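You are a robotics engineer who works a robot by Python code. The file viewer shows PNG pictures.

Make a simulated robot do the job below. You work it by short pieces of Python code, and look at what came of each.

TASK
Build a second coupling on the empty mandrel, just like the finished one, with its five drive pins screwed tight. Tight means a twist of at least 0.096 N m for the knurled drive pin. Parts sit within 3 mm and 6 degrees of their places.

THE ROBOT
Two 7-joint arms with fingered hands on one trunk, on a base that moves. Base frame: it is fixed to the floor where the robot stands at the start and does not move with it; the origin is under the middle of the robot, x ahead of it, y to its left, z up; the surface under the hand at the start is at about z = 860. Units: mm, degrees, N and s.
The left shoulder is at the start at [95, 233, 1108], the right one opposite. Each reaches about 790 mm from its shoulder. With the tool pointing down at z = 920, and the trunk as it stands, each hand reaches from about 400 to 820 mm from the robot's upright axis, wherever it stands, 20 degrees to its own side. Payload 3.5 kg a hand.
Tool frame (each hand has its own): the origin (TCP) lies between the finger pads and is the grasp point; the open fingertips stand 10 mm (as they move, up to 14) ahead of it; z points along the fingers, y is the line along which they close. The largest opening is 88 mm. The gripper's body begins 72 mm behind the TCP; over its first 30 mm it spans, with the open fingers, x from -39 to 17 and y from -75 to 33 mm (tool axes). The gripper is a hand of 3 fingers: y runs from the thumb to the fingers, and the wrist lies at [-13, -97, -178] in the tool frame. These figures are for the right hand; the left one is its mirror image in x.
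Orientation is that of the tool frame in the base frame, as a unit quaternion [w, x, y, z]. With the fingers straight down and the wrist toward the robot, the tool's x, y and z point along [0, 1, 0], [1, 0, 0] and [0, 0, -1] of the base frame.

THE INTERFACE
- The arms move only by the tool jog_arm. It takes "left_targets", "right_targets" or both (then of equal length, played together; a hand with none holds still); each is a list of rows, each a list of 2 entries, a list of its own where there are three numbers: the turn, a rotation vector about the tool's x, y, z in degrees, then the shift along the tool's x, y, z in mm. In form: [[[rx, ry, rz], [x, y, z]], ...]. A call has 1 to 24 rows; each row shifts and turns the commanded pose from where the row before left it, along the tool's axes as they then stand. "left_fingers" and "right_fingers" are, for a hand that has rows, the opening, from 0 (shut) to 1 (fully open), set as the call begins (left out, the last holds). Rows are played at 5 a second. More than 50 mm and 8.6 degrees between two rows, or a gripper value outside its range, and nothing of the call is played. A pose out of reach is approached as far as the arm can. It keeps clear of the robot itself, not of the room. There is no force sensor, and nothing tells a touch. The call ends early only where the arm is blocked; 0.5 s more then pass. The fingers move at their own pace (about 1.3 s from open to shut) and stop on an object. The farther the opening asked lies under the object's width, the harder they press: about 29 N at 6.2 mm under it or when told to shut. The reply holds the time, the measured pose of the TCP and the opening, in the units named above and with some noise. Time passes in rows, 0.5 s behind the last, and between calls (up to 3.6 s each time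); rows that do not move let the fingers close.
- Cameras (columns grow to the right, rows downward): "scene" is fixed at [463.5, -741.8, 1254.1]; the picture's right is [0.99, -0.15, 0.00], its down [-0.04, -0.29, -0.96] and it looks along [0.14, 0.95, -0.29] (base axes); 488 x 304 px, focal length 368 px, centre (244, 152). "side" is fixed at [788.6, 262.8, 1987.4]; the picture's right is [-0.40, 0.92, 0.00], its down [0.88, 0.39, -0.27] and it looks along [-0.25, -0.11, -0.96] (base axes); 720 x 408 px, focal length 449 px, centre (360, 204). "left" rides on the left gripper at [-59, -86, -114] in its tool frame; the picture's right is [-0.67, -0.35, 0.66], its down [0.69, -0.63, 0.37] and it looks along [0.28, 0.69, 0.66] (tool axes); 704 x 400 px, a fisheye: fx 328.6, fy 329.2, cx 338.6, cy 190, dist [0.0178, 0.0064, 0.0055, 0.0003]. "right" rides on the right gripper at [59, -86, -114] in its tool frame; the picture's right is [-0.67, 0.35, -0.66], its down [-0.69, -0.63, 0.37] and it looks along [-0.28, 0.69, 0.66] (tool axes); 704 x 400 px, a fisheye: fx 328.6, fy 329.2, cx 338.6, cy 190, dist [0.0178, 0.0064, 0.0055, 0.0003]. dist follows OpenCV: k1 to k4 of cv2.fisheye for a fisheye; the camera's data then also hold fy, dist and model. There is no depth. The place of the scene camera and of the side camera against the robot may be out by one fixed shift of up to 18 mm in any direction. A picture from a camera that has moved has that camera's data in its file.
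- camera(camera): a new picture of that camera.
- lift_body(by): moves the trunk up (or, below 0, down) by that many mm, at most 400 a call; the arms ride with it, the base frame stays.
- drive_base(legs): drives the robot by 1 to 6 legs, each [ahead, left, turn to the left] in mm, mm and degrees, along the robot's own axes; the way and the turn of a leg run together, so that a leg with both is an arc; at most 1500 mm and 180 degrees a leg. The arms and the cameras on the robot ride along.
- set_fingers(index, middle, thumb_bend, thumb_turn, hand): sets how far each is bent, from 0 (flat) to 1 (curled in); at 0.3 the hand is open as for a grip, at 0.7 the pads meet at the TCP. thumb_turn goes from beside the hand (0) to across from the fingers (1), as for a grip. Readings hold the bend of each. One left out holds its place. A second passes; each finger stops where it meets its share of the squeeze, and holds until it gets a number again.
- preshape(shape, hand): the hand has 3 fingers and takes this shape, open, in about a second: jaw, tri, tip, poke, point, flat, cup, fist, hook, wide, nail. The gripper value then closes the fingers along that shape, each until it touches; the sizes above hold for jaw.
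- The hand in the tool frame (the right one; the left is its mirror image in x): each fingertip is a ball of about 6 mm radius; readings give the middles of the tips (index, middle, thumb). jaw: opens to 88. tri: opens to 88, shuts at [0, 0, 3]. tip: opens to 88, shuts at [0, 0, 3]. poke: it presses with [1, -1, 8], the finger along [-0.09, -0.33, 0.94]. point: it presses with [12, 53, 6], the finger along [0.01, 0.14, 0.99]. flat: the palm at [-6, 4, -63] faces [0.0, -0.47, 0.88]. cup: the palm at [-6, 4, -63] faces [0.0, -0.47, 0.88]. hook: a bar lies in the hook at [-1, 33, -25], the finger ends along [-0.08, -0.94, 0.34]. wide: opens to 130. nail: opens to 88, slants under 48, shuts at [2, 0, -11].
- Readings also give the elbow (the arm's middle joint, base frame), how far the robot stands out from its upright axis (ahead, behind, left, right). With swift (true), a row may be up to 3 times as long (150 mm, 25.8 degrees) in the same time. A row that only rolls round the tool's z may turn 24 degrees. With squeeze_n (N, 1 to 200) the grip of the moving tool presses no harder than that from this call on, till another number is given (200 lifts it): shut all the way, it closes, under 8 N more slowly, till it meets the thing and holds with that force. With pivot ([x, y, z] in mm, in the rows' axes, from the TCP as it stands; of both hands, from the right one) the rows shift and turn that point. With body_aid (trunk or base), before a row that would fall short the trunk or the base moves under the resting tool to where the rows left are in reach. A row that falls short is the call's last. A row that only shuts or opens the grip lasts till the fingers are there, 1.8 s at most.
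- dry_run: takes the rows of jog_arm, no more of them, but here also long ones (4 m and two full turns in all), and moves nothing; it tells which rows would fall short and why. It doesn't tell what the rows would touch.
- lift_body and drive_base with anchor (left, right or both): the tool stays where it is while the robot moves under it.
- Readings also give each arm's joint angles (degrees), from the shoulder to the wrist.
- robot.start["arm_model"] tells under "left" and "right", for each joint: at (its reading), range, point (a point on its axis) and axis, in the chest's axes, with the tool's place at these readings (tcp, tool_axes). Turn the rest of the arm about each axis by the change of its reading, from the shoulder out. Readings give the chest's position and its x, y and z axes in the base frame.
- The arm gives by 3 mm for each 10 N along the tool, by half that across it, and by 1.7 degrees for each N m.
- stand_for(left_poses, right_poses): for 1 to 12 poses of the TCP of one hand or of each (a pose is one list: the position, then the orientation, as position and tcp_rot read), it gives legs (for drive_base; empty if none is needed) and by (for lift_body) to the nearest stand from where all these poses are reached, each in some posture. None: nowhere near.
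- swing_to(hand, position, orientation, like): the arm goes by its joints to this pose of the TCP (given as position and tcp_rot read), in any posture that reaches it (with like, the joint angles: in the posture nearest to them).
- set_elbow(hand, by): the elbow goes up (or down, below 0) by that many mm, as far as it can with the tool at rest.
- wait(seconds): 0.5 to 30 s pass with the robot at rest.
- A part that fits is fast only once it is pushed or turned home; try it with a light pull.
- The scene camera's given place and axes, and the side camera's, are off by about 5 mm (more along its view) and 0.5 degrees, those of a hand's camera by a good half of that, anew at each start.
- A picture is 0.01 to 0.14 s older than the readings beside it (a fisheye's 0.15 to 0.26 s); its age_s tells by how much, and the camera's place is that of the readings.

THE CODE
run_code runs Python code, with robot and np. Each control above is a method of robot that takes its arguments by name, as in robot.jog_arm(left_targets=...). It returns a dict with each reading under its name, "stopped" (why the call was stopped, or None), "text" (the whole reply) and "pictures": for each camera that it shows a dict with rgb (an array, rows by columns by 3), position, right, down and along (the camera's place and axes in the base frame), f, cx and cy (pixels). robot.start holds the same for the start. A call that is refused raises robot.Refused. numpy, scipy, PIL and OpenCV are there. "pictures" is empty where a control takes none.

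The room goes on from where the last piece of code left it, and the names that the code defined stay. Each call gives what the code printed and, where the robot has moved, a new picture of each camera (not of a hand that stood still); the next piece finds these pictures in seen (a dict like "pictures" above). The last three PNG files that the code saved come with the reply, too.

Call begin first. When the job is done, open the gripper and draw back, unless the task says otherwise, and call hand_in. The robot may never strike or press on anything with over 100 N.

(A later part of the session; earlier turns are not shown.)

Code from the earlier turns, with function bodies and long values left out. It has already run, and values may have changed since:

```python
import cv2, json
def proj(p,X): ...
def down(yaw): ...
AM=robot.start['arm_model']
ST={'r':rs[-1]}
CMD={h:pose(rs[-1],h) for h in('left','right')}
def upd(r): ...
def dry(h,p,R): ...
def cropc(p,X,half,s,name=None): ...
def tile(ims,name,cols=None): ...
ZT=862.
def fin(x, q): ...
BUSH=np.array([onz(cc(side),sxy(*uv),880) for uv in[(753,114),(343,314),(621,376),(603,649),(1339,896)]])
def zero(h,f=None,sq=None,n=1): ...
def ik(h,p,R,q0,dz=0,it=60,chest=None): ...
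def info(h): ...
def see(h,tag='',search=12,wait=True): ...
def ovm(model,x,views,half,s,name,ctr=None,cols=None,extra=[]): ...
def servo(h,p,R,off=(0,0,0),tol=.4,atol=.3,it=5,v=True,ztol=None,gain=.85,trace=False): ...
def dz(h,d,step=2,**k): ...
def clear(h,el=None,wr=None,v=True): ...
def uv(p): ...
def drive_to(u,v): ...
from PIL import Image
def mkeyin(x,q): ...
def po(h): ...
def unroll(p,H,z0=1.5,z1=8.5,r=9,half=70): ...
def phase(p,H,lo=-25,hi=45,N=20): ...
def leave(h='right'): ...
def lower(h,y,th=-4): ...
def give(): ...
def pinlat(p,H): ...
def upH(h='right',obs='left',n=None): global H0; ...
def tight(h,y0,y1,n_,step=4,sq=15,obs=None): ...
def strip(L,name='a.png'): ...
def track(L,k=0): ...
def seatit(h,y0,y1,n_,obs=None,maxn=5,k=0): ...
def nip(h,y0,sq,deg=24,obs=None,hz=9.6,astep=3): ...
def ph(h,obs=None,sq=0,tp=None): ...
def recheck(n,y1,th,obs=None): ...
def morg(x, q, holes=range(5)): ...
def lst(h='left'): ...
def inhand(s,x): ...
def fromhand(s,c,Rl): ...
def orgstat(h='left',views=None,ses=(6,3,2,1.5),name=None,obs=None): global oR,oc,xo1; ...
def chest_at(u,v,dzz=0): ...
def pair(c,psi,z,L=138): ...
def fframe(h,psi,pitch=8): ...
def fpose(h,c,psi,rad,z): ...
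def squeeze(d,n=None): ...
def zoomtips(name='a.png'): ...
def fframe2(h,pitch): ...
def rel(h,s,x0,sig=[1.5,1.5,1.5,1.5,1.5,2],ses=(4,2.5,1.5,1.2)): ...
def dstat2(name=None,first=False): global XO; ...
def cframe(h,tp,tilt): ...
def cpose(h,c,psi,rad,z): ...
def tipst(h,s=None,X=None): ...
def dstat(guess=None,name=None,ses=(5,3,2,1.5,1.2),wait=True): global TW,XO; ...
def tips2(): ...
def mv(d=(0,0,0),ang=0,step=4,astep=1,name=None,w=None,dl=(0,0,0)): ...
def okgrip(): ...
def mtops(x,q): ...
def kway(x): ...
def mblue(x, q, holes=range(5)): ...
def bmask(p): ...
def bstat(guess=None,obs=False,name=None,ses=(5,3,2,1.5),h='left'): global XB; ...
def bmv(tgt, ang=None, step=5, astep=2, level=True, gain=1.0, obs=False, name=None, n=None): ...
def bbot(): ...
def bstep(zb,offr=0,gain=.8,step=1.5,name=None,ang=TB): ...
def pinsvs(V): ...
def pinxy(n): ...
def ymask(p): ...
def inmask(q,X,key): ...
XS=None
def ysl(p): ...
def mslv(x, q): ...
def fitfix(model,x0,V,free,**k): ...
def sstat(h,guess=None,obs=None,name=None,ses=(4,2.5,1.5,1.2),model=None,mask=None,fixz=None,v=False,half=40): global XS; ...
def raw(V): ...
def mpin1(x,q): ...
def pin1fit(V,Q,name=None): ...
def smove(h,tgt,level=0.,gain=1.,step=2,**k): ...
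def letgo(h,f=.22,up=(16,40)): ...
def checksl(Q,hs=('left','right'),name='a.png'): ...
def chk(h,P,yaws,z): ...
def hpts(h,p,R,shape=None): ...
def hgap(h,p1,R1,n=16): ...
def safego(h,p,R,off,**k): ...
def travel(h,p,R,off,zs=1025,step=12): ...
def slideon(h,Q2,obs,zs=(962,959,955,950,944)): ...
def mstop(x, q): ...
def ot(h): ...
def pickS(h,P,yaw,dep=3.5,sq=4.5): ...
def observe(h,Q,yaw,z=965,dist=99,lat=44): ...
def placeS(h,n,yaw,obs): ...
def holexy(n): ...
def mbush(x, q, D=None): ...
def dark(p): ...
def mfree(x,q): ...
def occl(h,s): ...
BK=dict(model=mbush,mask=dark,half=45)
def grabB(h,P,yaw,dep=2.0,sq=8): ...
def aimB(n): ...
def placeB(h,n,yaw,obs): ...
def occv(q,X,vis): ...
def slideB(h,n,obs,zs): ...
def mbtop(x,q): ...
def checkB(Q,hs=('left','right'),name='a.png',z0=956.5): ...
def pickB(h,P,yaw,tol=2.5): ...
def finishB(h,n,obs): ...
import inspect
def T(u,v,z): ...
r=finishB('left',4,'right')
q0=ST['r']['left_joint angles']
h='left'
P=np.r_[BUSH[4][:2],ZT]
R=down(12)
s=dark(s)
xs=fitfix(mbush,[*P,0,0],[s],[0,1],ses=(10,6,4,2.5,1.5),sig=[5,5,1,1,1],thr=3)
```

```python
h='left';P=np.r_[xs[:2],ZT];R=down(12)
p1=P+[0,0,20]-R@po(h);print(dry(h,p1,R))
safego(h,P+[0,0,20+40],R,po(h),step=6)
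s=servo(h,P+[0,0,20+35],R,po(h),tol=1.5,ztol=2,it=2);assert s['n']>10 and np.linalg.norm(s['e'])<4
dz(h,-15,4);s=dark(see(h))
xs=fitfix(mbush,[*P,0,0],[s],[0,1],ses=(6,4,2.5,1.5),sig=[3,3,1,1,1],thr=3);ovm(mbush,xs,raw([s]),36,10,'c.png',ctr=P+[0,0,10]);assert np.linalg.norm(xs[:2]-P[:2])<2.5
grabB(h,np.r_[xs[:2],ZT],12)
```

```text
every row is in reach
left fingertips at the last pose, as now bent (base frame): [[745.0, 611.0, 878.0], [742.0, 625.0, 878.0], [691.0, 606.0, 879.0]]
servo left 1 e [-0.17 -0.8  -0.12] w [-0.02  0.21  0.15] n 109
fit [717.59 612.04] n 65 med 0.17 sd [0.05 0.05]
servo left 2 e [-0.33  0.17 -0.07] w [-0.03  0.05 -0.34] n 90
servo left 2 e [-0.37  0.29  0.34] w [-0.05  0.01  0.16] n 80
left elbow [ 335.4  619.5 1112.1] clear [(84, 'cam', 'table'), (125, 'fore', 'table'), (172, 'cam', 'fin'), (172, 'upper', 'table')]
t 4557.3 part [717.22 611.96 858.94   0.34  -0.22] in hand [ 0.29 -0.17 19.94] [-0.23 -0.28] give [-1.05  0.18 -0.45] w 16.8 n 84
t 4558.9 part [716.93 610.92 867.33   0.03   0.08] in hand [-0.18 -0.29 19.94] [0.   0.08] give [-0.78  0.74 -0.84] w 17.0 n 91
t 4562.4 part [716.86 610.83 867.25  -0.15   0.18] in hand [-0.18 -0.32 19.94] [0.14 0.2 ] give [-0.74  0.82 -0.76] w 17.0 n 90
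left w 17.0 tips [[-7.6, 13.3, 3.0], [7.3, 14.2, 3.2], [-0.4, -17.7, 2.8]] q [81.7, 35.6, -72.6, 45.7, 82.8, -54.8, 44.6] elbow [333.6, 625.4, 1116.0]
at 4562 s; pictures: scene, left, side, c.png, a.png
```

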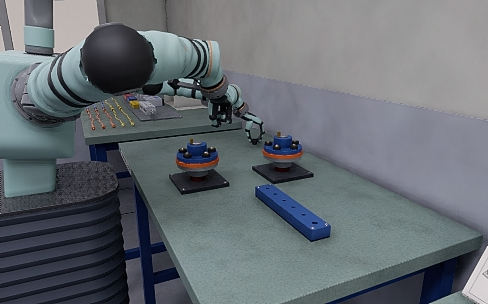

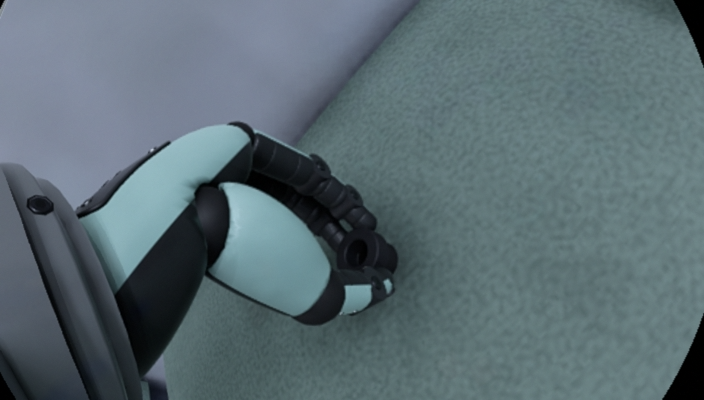

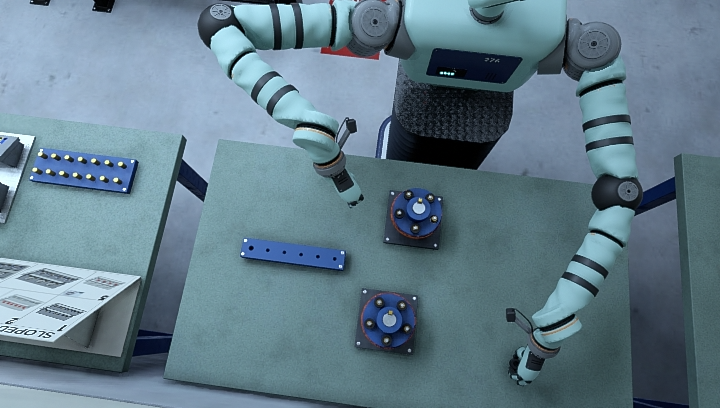

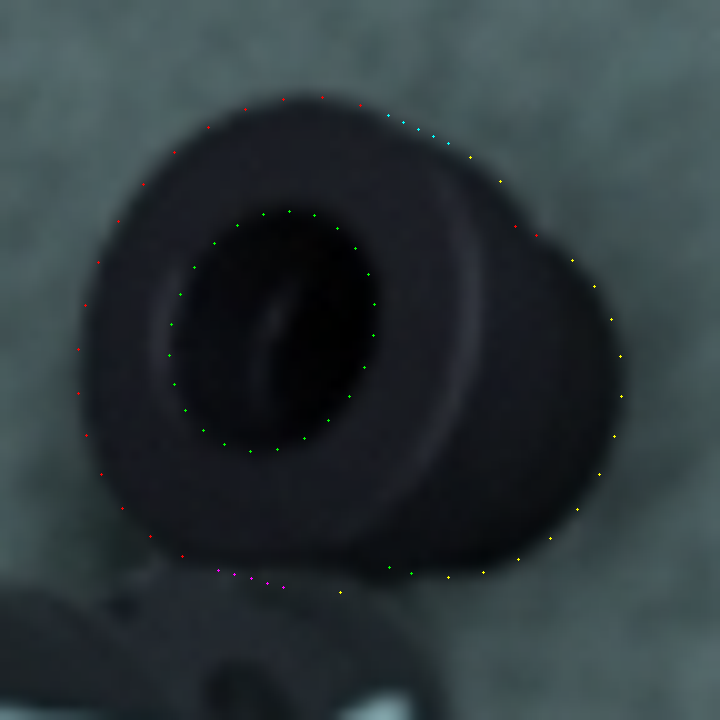

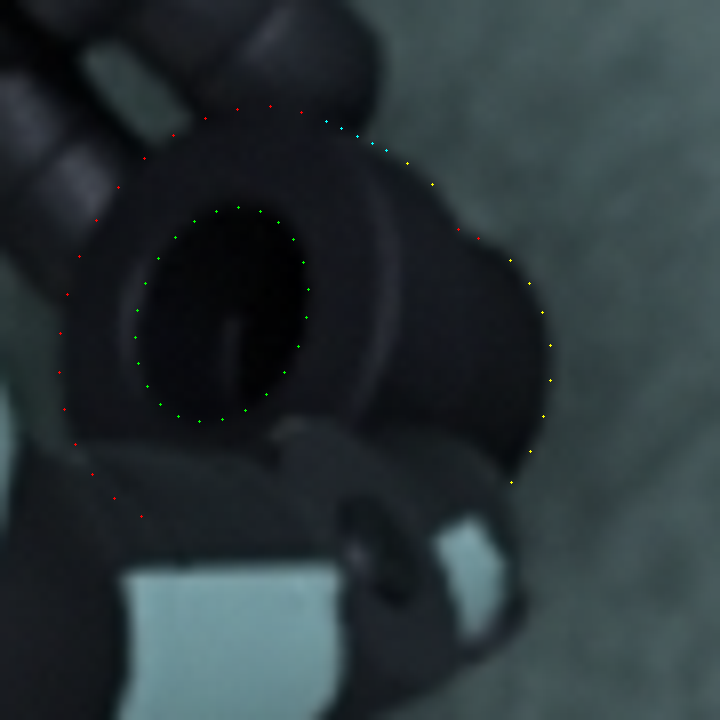

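```python
h='left';obs='right'
dz(h,30,5)
Q=aimB(2);travel(h,Q+[0,0,962+17+22],down(-4),po(h),zs=1025);clear(h);info(h)
sstat(h,**BK)
observe('right',pinxy(2),80,z=1005,dist=118);info('right');print(hgap('left',CMD['left'][0]-[0,0,45],CMD['left'][1]))
V=sstat(h,obs=obs,name='a.png',**BK)
```

```text
left elbow [ 339.2  610.5 1231.5] clear [(115, 'cam', 'key'), (129, 'cam', 'blue'), (130, 'cam', 'mandrel'), (135, 'cam', 'hubpins')]
left w 15.8 tips [[-7.6, 13.6, 4.2], [7.7, 13.8, 4.0], [-0.4, -16.0, 1.9]] q [104.3, 40.2, -81.4, 121.3, 87.1, -91.1, 116.6] elbow [339.2, 610.5, 1231.5]
t 4576.2 part [488.06 312.47 985.68  -0.55   2.83] in hand [ 0.34 -0.65 19.94] [0.59 2.75] give [ 0.19 -1.87 -1.62] w 15.8 n 162
right elbow [ 429.5 -185.2 1193.4] clear [(161, 'cam', 'hubpins'), (164, 'cam', 'key'), (166, 'cam', 'blue'), (172, 'cam', 'mandrel')]
right w 0.0 tips [[5.1, -4.3, -47.3], [-8.1, -5.7, -47.8], [17.0, 15.6, -16.7]] q [75.0, 82.2, -61.6, 129.4, 109.6, -58.1, 17.0] elbow [429.5, -185.2, 1193.4]
(np.float64(50.89965395047285), np.float64(50.99049638941723))
t 4579.7 part [487.99 312.31 985.59  -2.61   0.32] in hand [ 0.14 -0.68 20.01] [2.46 0.1 ] give [ 0.22 -1.92 -1.61] w 15.4 n 159
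at 4580 s; pictures: scene, right, left, side, a.png
```

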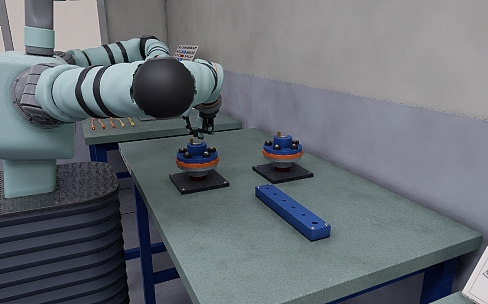

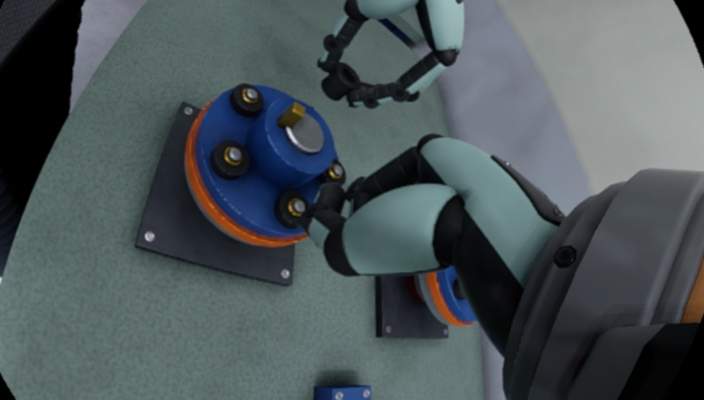

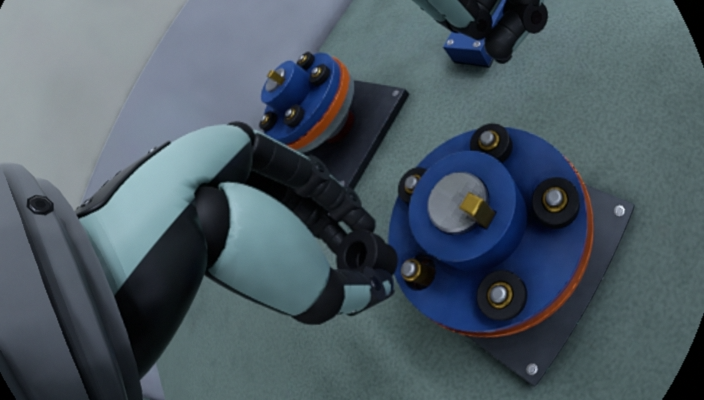

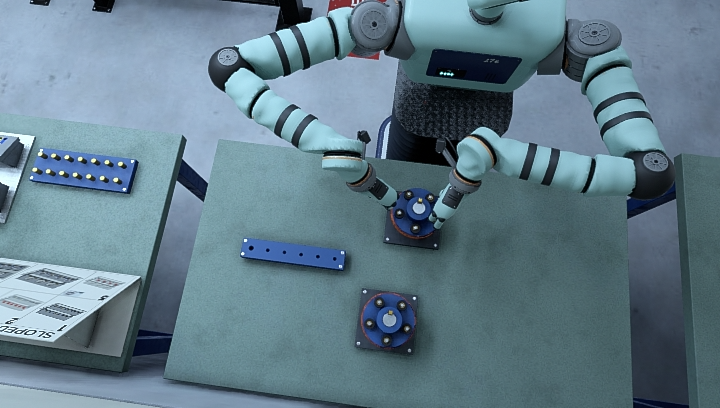

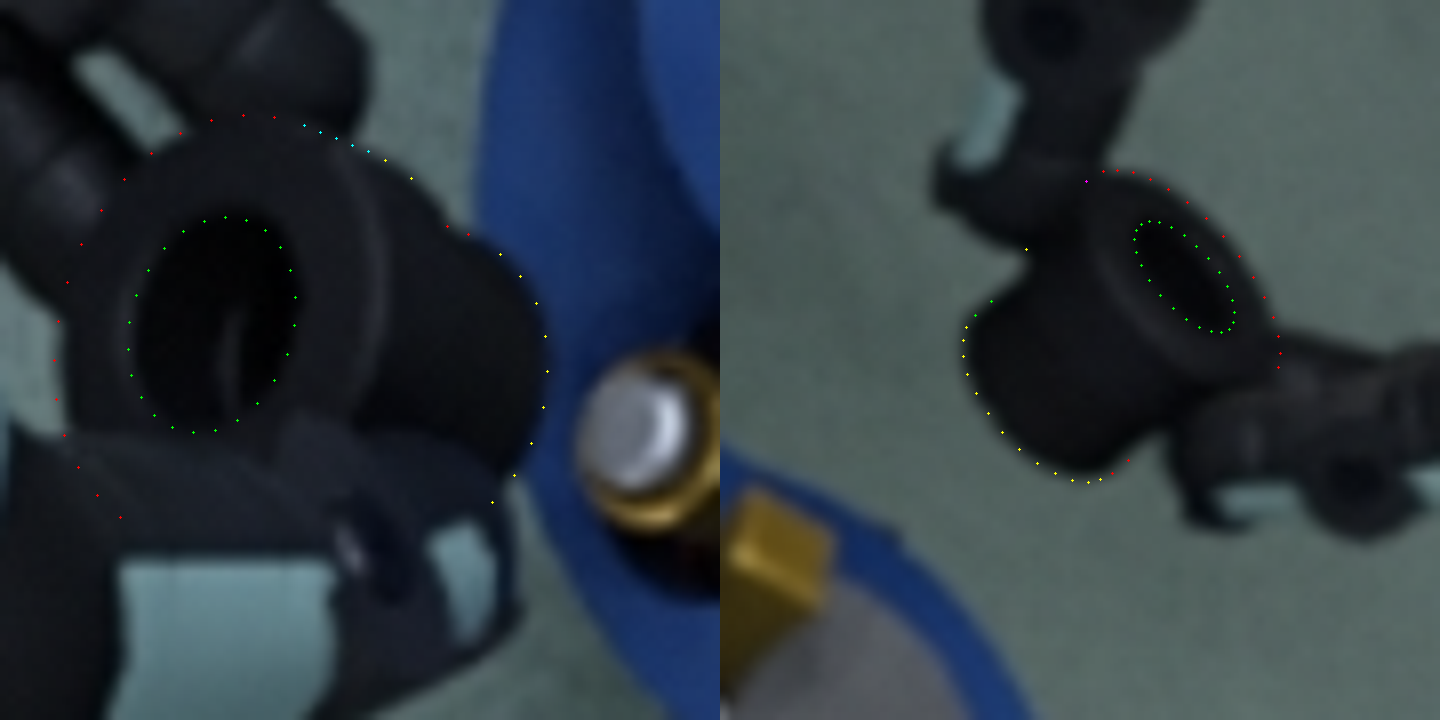

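```python
h='left';obs='right';Q=aimB(2)
print(AM['left']['range']);t=dry(h,CMD[h][0]-[0,0,46],CMD[h][1]);print(t);assert 'short' not in t
V=smove(h,Q+[0,0,970],level=.8,obs=obs,**BK)
for i in range(5):
    e=np.linalg.norm(XS[:2]-Q[:2])
    if i and e<.5:break
    V=smove(h,Q+[0,0,max(965.5-i*.8,962.5)],gain=.85,obs=obs,name='b.png',**BK)
print('err',XS[:2]-Q[:2]);info(h)
```

```text
[[-66.0, 170.0], [-23.0, 147.0], [-147.0, 147.0], [2.0, 144.0], [-164.0, 164.0], [-164.0, 164.0], [-172.0, 172.0]]
every row is in reach
left fingertips at the last pose, as now bent (base frame): [[501.0, 303.0, 955.0], [502.0, 318.0, 954.0], [472.0, 312.0, 955.0]]
t 4582.1 part [490.54 309.72 970.47  -0.15  -0.03] in hand [ 0.2  -0.55 20.3 ] [2.13 0.27] give [-0.72 -1.33 -2.37] w 15.4 n 134
t 4583.3 part [489.43 310.27 965.57  -0.85   0.05] in hand [ 0.06 -0.58 20.32] [2.82 0.32] give [-0.63 -1.58 -2.46] w 15.4 n 126
err [0.05 0.04]
left w 15.4 tips [[-7.4, 13.8, 3.0], [8.1, 12.8, 4.5], [0.7, -17.1, 2.5]] q [103.5, 37.6, -83.9, 120.5, 84.5, -92.5, 118.5] elbow [347.2, 601.8, 1225.0]
at 4583 s; pictures: scene, left, side, b.png
```

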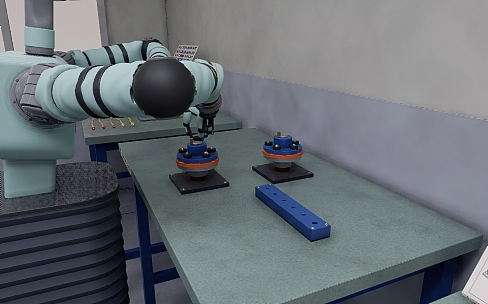

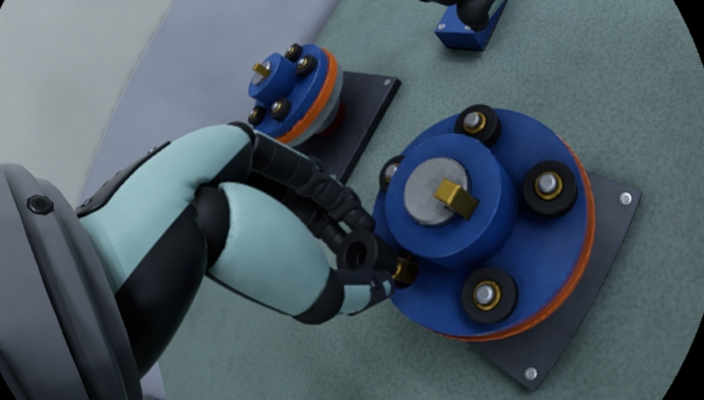

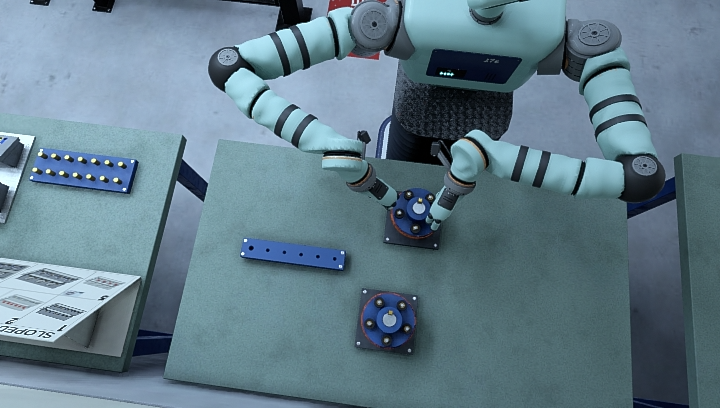

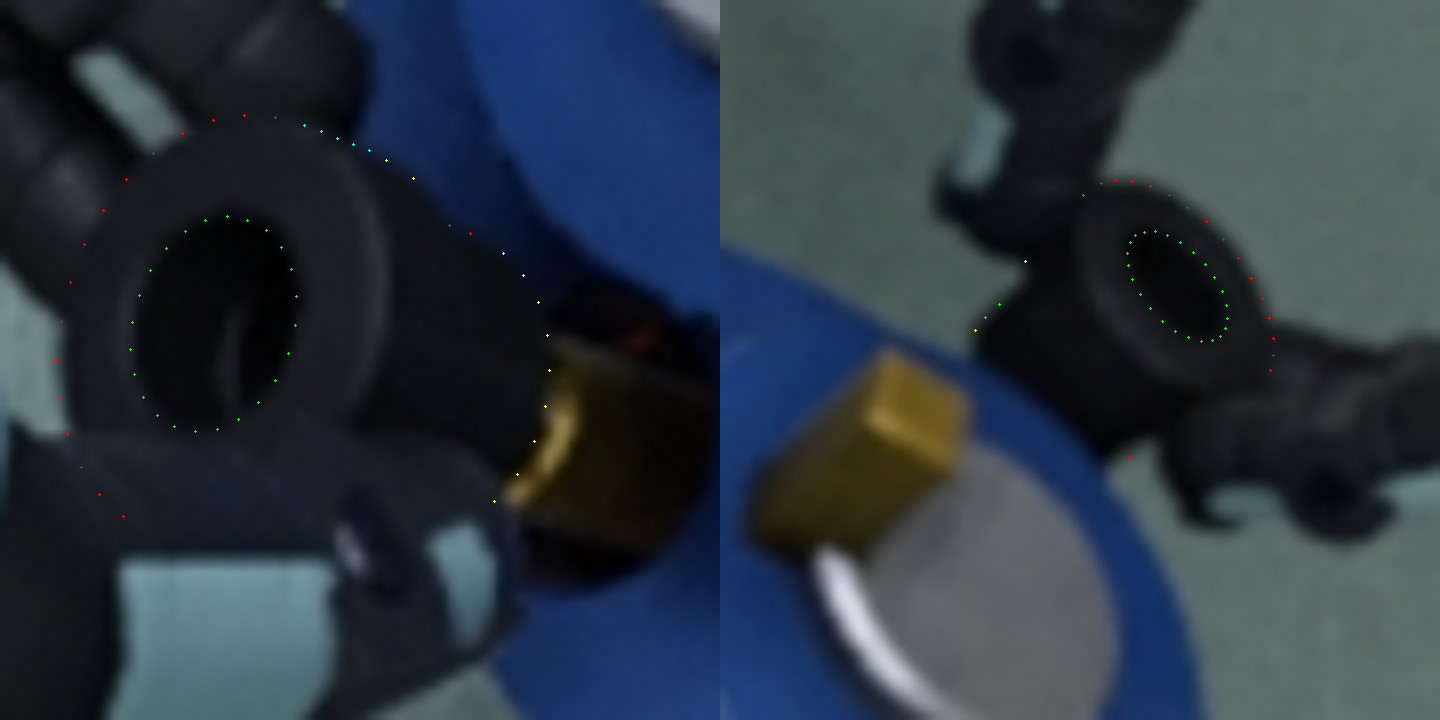

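```python
r=finishB('left',2,'right');print(r)
```

```text
t 4584.9 part [489.4  310.22 961.38   0.68  -0.81] in hand [-0.32 -0.43 19.84] [ 1.24 -0.43] give [-0.58 -1.99 -2.07] w 15.6 n 119
      off [0.13 0.02]
t 4586.7 part [488.95 309.39 956.39   0.79  -0.  ] in hand [-0.38 -0.62 19.75] [1.19 0.38] give [-0.4  -1.21 -1.37] w 16.4 n 111
      off [-0.33 -0.81]
t 4587.9 part [488.71 309.59 953.83   1.4   -0.23] in hand [ 0.31 -0.56 19.89] [0.57 0.2 ] give [ 0.16 -0.09 -1.32] w 16.6 n 111
      off [-0.57 -0.61]
t 4589.4 part [489.43 310.74 951.05   0.57  -0.11] in hand [ 0.07 -0.48 20.02] [1.4  0.25] give [-0.03 -0.87 -2.02] w 16.8 n 102
      off [0.04 0.51]
t 4590.9 part [489.38 310.01 947.71  -0.67  -0.2 ] in hand [-0.7  -0.73 19.67] [2.64 0.07] give [-0.3  -1.16 -2.4 ] w 16.7 n 98
      off [-0.   -0.22]
t 4592.6 part [489.04 310.03 943.37  -0.27   0.51] in hand [-1.2  -0.83 19.32] [2.29 0.83] give [-0.05 -1.63 -1.94] w 11.1 n 93
      off [-0.34 -0.2 ]
True
fit [489.44 310.35 956.75] n 30 med 0.17 sd [0.23 0.18 0.47]
[489.44 310.35 956.75]
at 4599 s; pictures: scene, left, side, b.png, a.png
```

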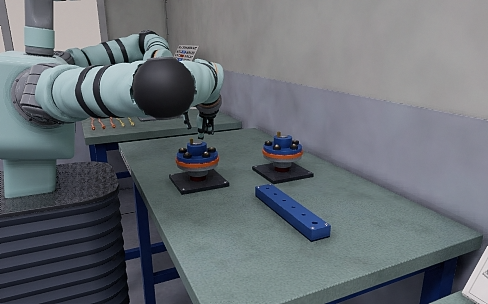

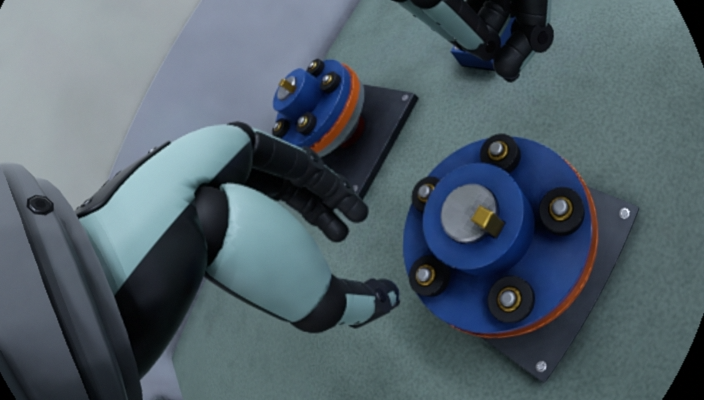

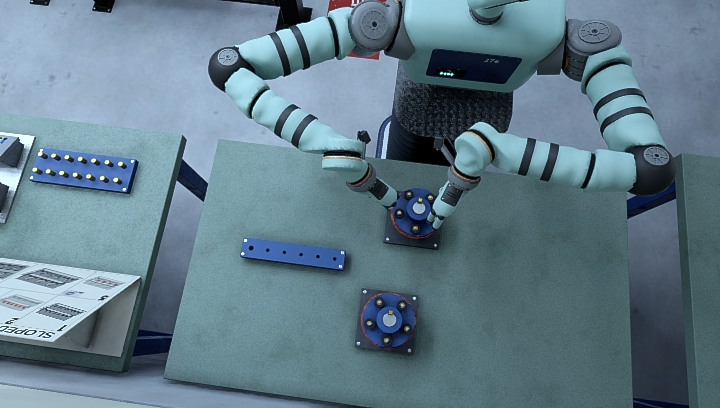

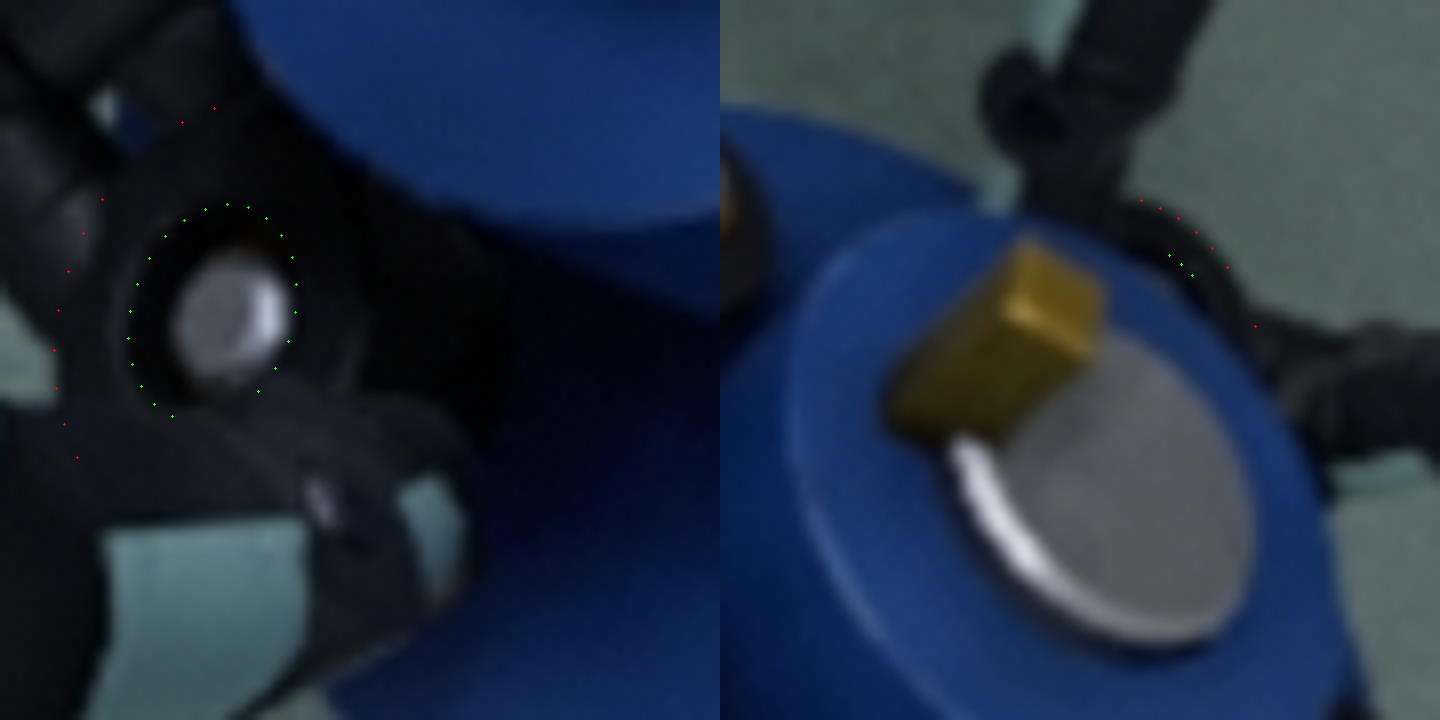

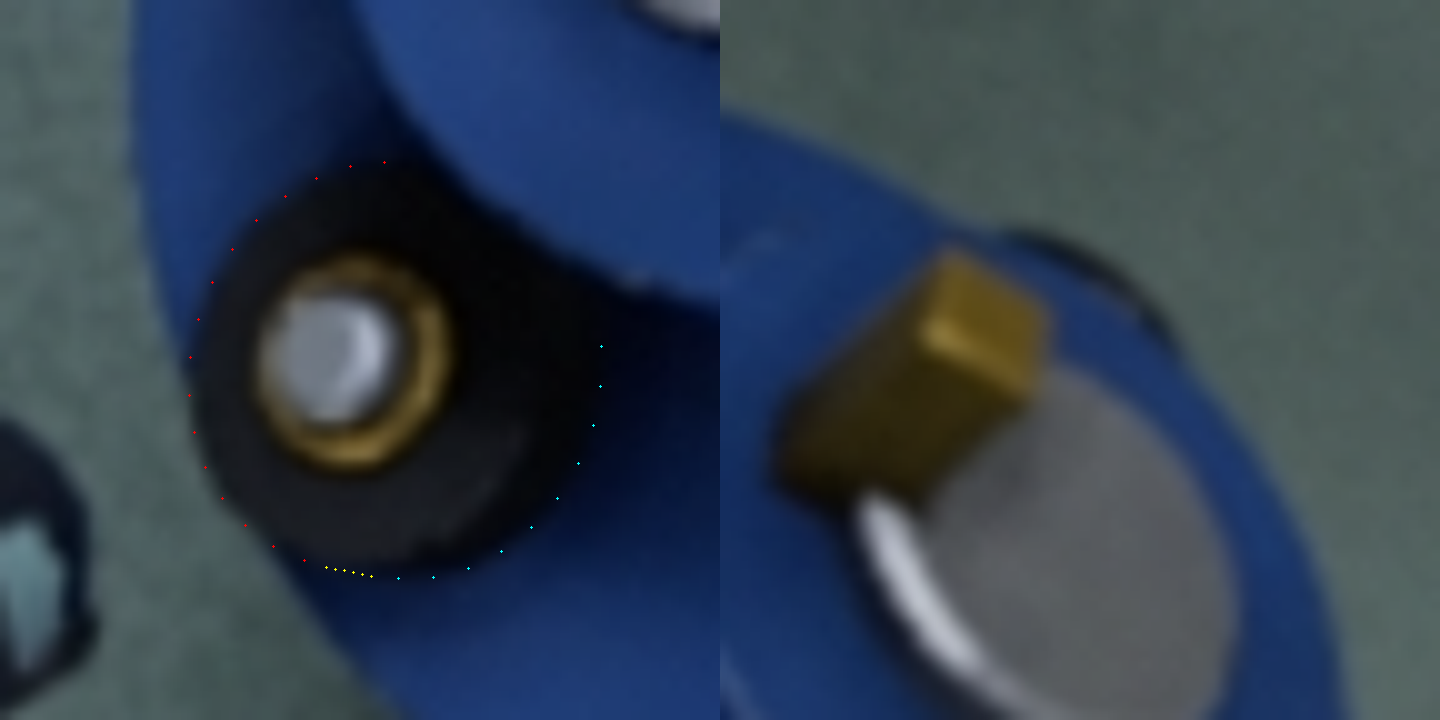

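```python
travel('right',T(560,-110,1045),down(55),np.zeros(3),zs=1045)
M1=np.array([486.2,266.35]);M0=np.array([746.8,300.7])
travel('left',T(600,330,1040),down(-30),np.zeros(3),zs=1040)
upd(robot.preshape(shape='fist',hand='left'))
for Qc in (M1,M0):
    for yaw in (-30,-45,-60):
        R=down(yaw);p=np.r_[Qc,925]-R@np.array([-85,120,-5]);q,mg,el=ik('left',p,R,ST['r']['left_joint angles']);print(Qc,yaw,p.round(),int(mg),el.round())
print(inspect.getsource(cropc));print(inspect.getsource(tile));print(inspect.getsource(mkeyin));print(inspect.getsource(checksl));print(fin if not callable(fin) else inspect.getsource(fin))
```

```text
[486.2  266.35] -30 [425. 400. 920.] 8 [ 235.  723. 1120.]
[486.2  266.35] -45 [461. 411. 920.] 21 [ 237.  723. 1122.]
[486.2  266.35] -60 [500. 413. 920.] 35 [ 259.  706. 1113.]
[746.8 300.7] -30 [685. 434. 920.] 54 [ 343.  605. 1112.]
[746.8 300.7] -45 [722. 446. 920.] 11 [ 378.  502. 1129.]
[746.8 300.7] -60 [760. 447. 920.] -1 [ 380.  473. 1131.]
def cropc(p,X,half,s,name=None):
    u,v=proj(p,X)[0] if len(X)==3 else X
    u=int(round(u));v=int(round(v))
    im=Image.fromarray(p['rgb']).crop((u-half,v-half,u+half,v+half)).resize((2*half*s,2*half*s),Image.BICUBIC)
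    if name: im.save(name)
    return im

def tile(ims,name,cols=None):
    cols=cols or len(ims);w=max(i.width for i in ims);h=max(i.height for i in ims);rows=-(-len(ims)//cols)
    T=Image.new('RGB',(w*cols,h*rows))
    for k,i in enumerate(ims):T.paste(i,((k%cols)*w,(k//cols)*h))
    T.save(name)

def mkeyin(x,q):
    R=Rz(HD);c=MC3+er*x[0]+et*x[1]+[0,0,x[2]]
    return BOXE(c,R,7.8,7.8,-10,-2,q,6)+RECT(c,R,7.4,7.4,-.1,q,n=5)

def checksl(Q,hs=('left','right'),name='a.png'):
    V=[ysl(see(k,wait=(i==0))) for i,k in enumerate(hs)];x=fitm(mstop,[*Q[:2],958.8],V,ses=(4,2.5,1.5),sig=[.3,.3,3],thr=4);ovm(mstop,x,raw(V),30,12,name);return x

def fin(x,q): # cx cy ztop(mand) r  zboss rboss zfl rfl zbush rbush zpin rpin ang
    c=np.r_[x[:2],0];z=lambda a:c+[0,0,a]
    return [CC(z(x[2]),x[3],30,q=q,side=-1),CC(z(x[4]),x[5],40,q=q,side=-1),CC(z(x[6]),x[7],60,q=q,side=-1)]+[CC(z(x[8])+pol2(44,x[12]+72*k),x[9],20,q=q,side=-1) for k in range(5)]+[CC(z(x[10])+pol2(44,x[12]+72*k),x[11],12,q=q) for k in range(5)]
at 4611 s; pictures: scene, right, left, side
```

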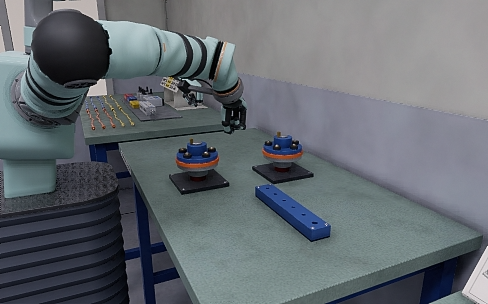

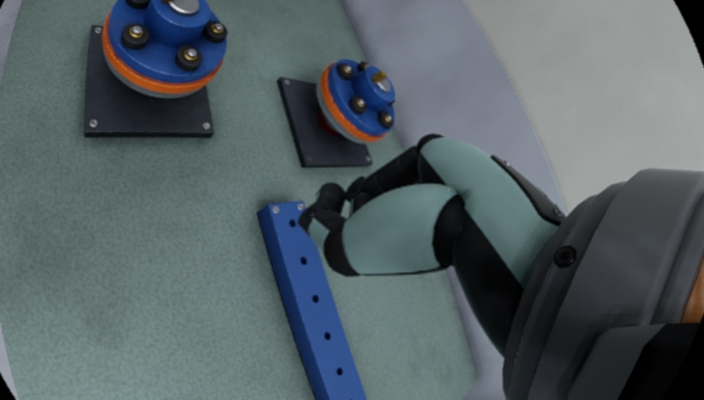

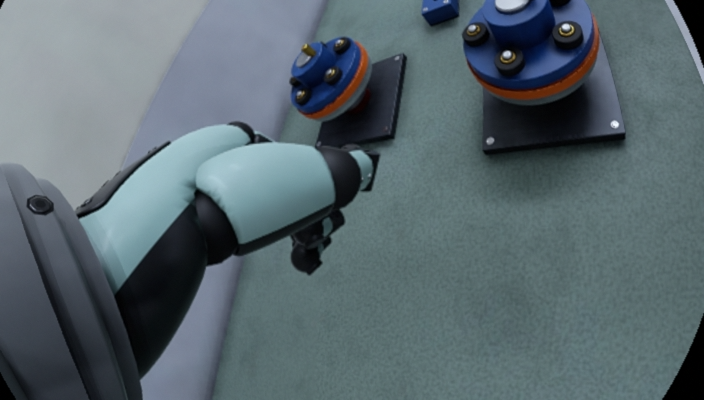

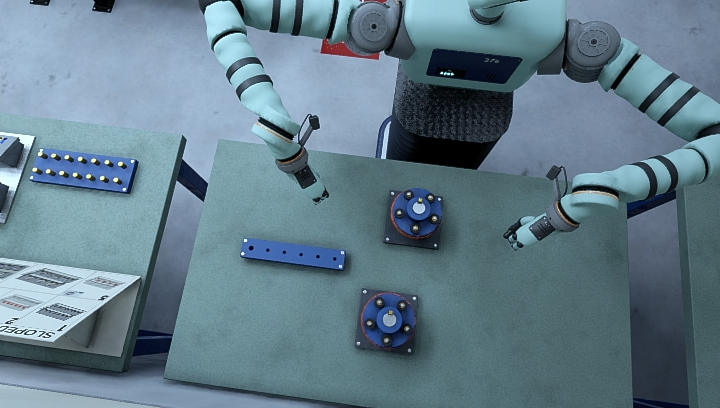

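```python
travel('left',T(640,420,1045),down(0),np.zeros(3),zs=1045)
for yaw,rel in ((70,(0,135,1010)),(85,(10,150,960)),(85,(10,170,925)),(70,(10,170,925))):
    R=down(yaw);o=[]
    for Qc in (M1,M0):
        p=np.r_[Qc,rel[2]]-R@np.array([rel[0],rel[1],0]);q,mg,el=ik('right',p,R,ST['r']['right_joint angles']);o.append((p.round(),uv(p).round(),int(mg),el.round()))
        cp=p+R@np.array([59,-86,-114]);d=R.T@(np.r_[Qc,935]-cp);c=np.array([[-.67,.35,-.66],[-.69,-.63,.37],[-.28,.69,.66]])@d;th=np.arccos(c[2]/np.linalg.norm(c));px=np.array([338.6,190])+329*th*c[:2]/np.linalg.norm(c[:2])
    print(yaw,rel,o,px.round(),np.linalg.norm(d).round())
```

```text
70 (0, 135, 1010) [(array([ 440.,  139., 1010.]), array([461.,  11.]), -1, array([ 370., -240., 1187.])), (array([ 701.,  174., 1010.]), array([721., -29.]), 45, array([ 479., -122., 1142.]))] [330. 158.] 297.0
85 (10, 150, 960) [(array([483., 116., 960.]), array([496., -23.]), 9, array([ 371., -239., 1193.])), (array([744., 150., 960.]), array([756., -63.]), 40, array([ 492.,  -71., 1096.]))] [367. 114.] 278.0
85 (10, 170, 925) [(array([481.,  96., 925.]), array([489., -42.]), 10, array([ 362., -245., 1192.])), (array([742., 130., 925.]), array([749., -82.]), 40, array([ 484.,  -83., 1080.]))] [404.  83.] 281.0
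70 (10, 170, 925) [(array([437., 103., 925.]), array([449., -23.]), -1, array([ 342., -256., 1193.])), (array([698., 138., 925.]), array([709., -63.]), 48, array([ 461., -147., 1113.]))] [404.  83.] 281.0
at 4613 s; pictures: scene, left, side
```

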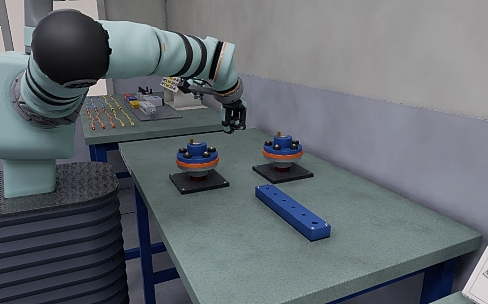

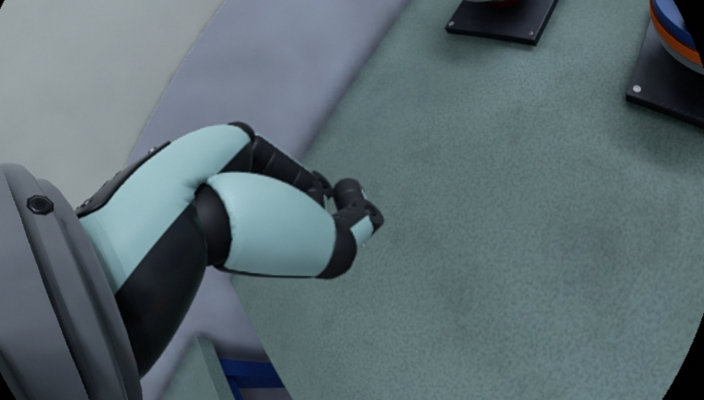

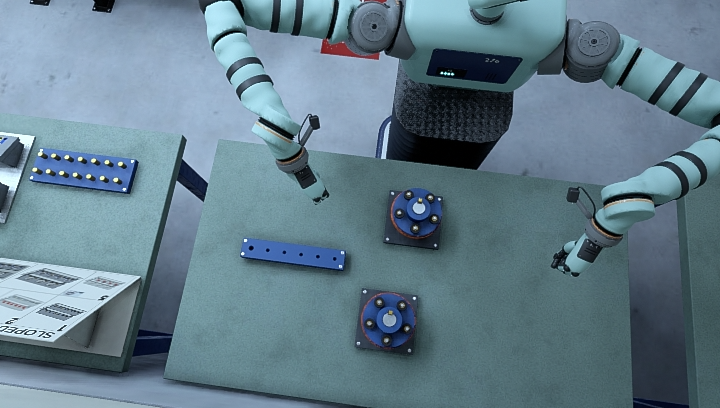

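```python
def rect(p,C,half=90,N=800):
    c=np.array(p['position']);d=C-c;d/=np.linalg.norm(d);r=np.cross(d,[0,0,1.]);r/=np.linalg.norm(r);dn=np.cross(d,r)
    a=np.linspace(-half,half,N);A,B=np.meshgrid(a,a);X=C+A.reshape(-1,1)*r+B.reshape(-1,1)*dn
    U=proj(p,X).astype(np.float32).reshape(N,N,2)
    im=cv2.remap(p['rgb'],U[...,0],U[...,1],cv2.INTER_CUBIC);return Image.fromarray((255*(im/255.)**.7).astype(np.uint8))
CMP={}
def look(tag,Qc,yaw=85,rels=((45,140,975),(45,165,920))):
    R=down(yaw)
    for i,rel in enumerate(rels):
        p=np.r_[Qc,rel[2]]-R@np.array([rel[0],rel[1],0])
        if i==0:travel('right',p,R,np.zeros(3),zs=1040)
        else:safego('right',p,R,np.zeros(3),step=8)
        assert clear('right')>30
        s=see('right');CMP[tag,i]=s;print(s['n'],s['position']-np.r_[Qc,0])
    dz('right',1045-rels[-1][2],10)
look('fin',M0)
tile([rect(CMP['fin',i],np.r_[M0,930]) for i in range(2)],'a.png')
```

```text
right elbow [ 507.2  -31.7 1148.5] clear [(182, 'cam', 'fin'), (183, 'cam', 'table'), (195, 'cam', 'finkey'), (208, 'upper', 'table')]
181 [ -32.2 -222.7 1090.5]
right elbow [ 503.1  -45.4 1118.6] clear [(127, 'cam', 'table'), (168, 'fore', 'table'), (178, 'cam', 'fin'), (178, 'upper', 'table')]
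130 [ -35.7 -247.7 1036.5]
at 4626 s; pictures: scene, right, side, a.png
```

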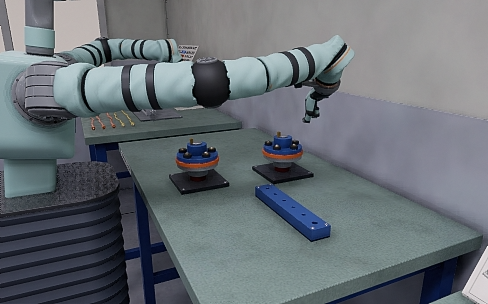

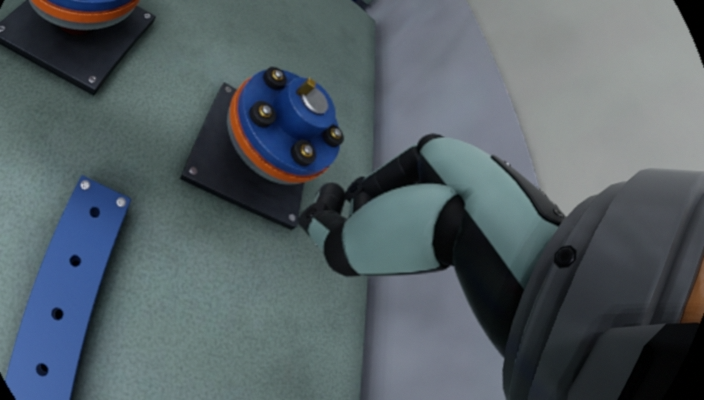

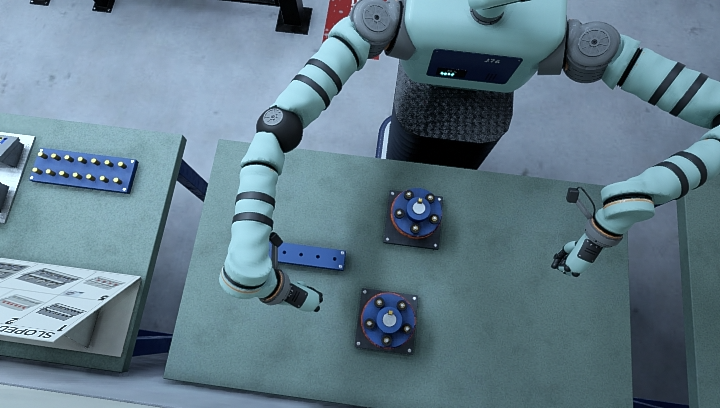

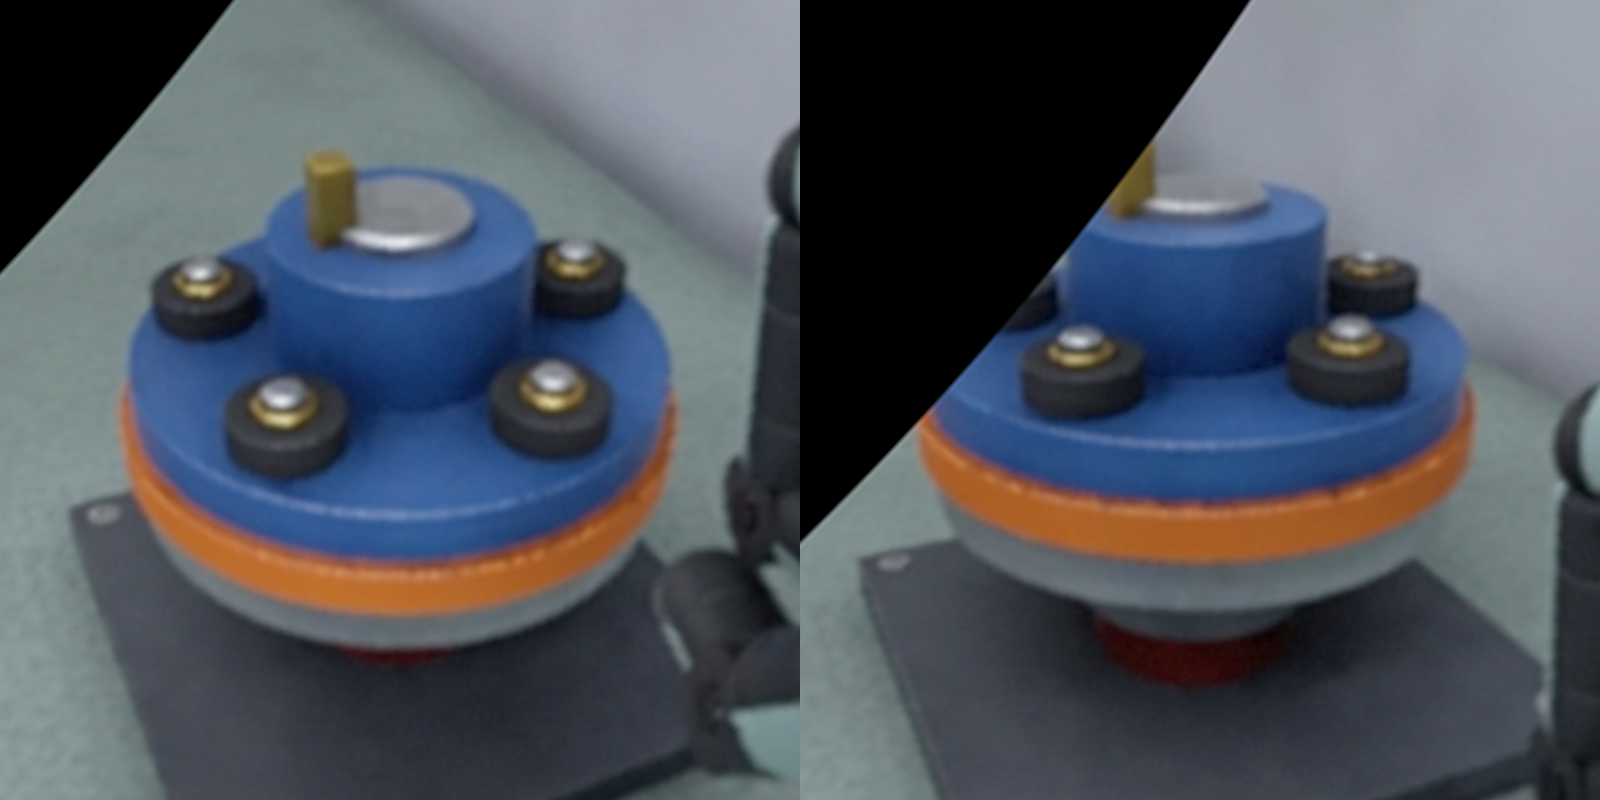

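```python
drive_to(45,120)
print(uv(ST['r']['left_position']),uv(ST['r']['right_position']))
look('new',M1)
tile([rect(CMP[t,i],np.r_[Qc,930]) for i in range(2) for t,Qc in (('fin',M0),('new',M1))],'a.png',cols=2)
```

```text
None [ 41.47 118.02] [6.9, 124.9, 16.5] [25.8, 129.8, 1155.2]
[553.26 346.92] [ 695.64 -167.32]
right elbow [ 405.  -242.1 1161.8] clear [(179, 'cam', 'table'), (187, 'cam', 'hubpins'), (200, 'cam', 'blue'), (207, 'cam', 'key')]
160 [ -33.9  -221.55 1087.7 ]
right elbow [ 394.4 -255.6 1140.9] clear [(125, 'cam', 'table'), (166, 'fore', 'table'), (184, 'cam', 'hubpins'), (200, 'upper', 'table')]
120 [ -37.   -247.85 1033.9 ]
at 4640 s; pictures: scene, right, left, side, a.png
```

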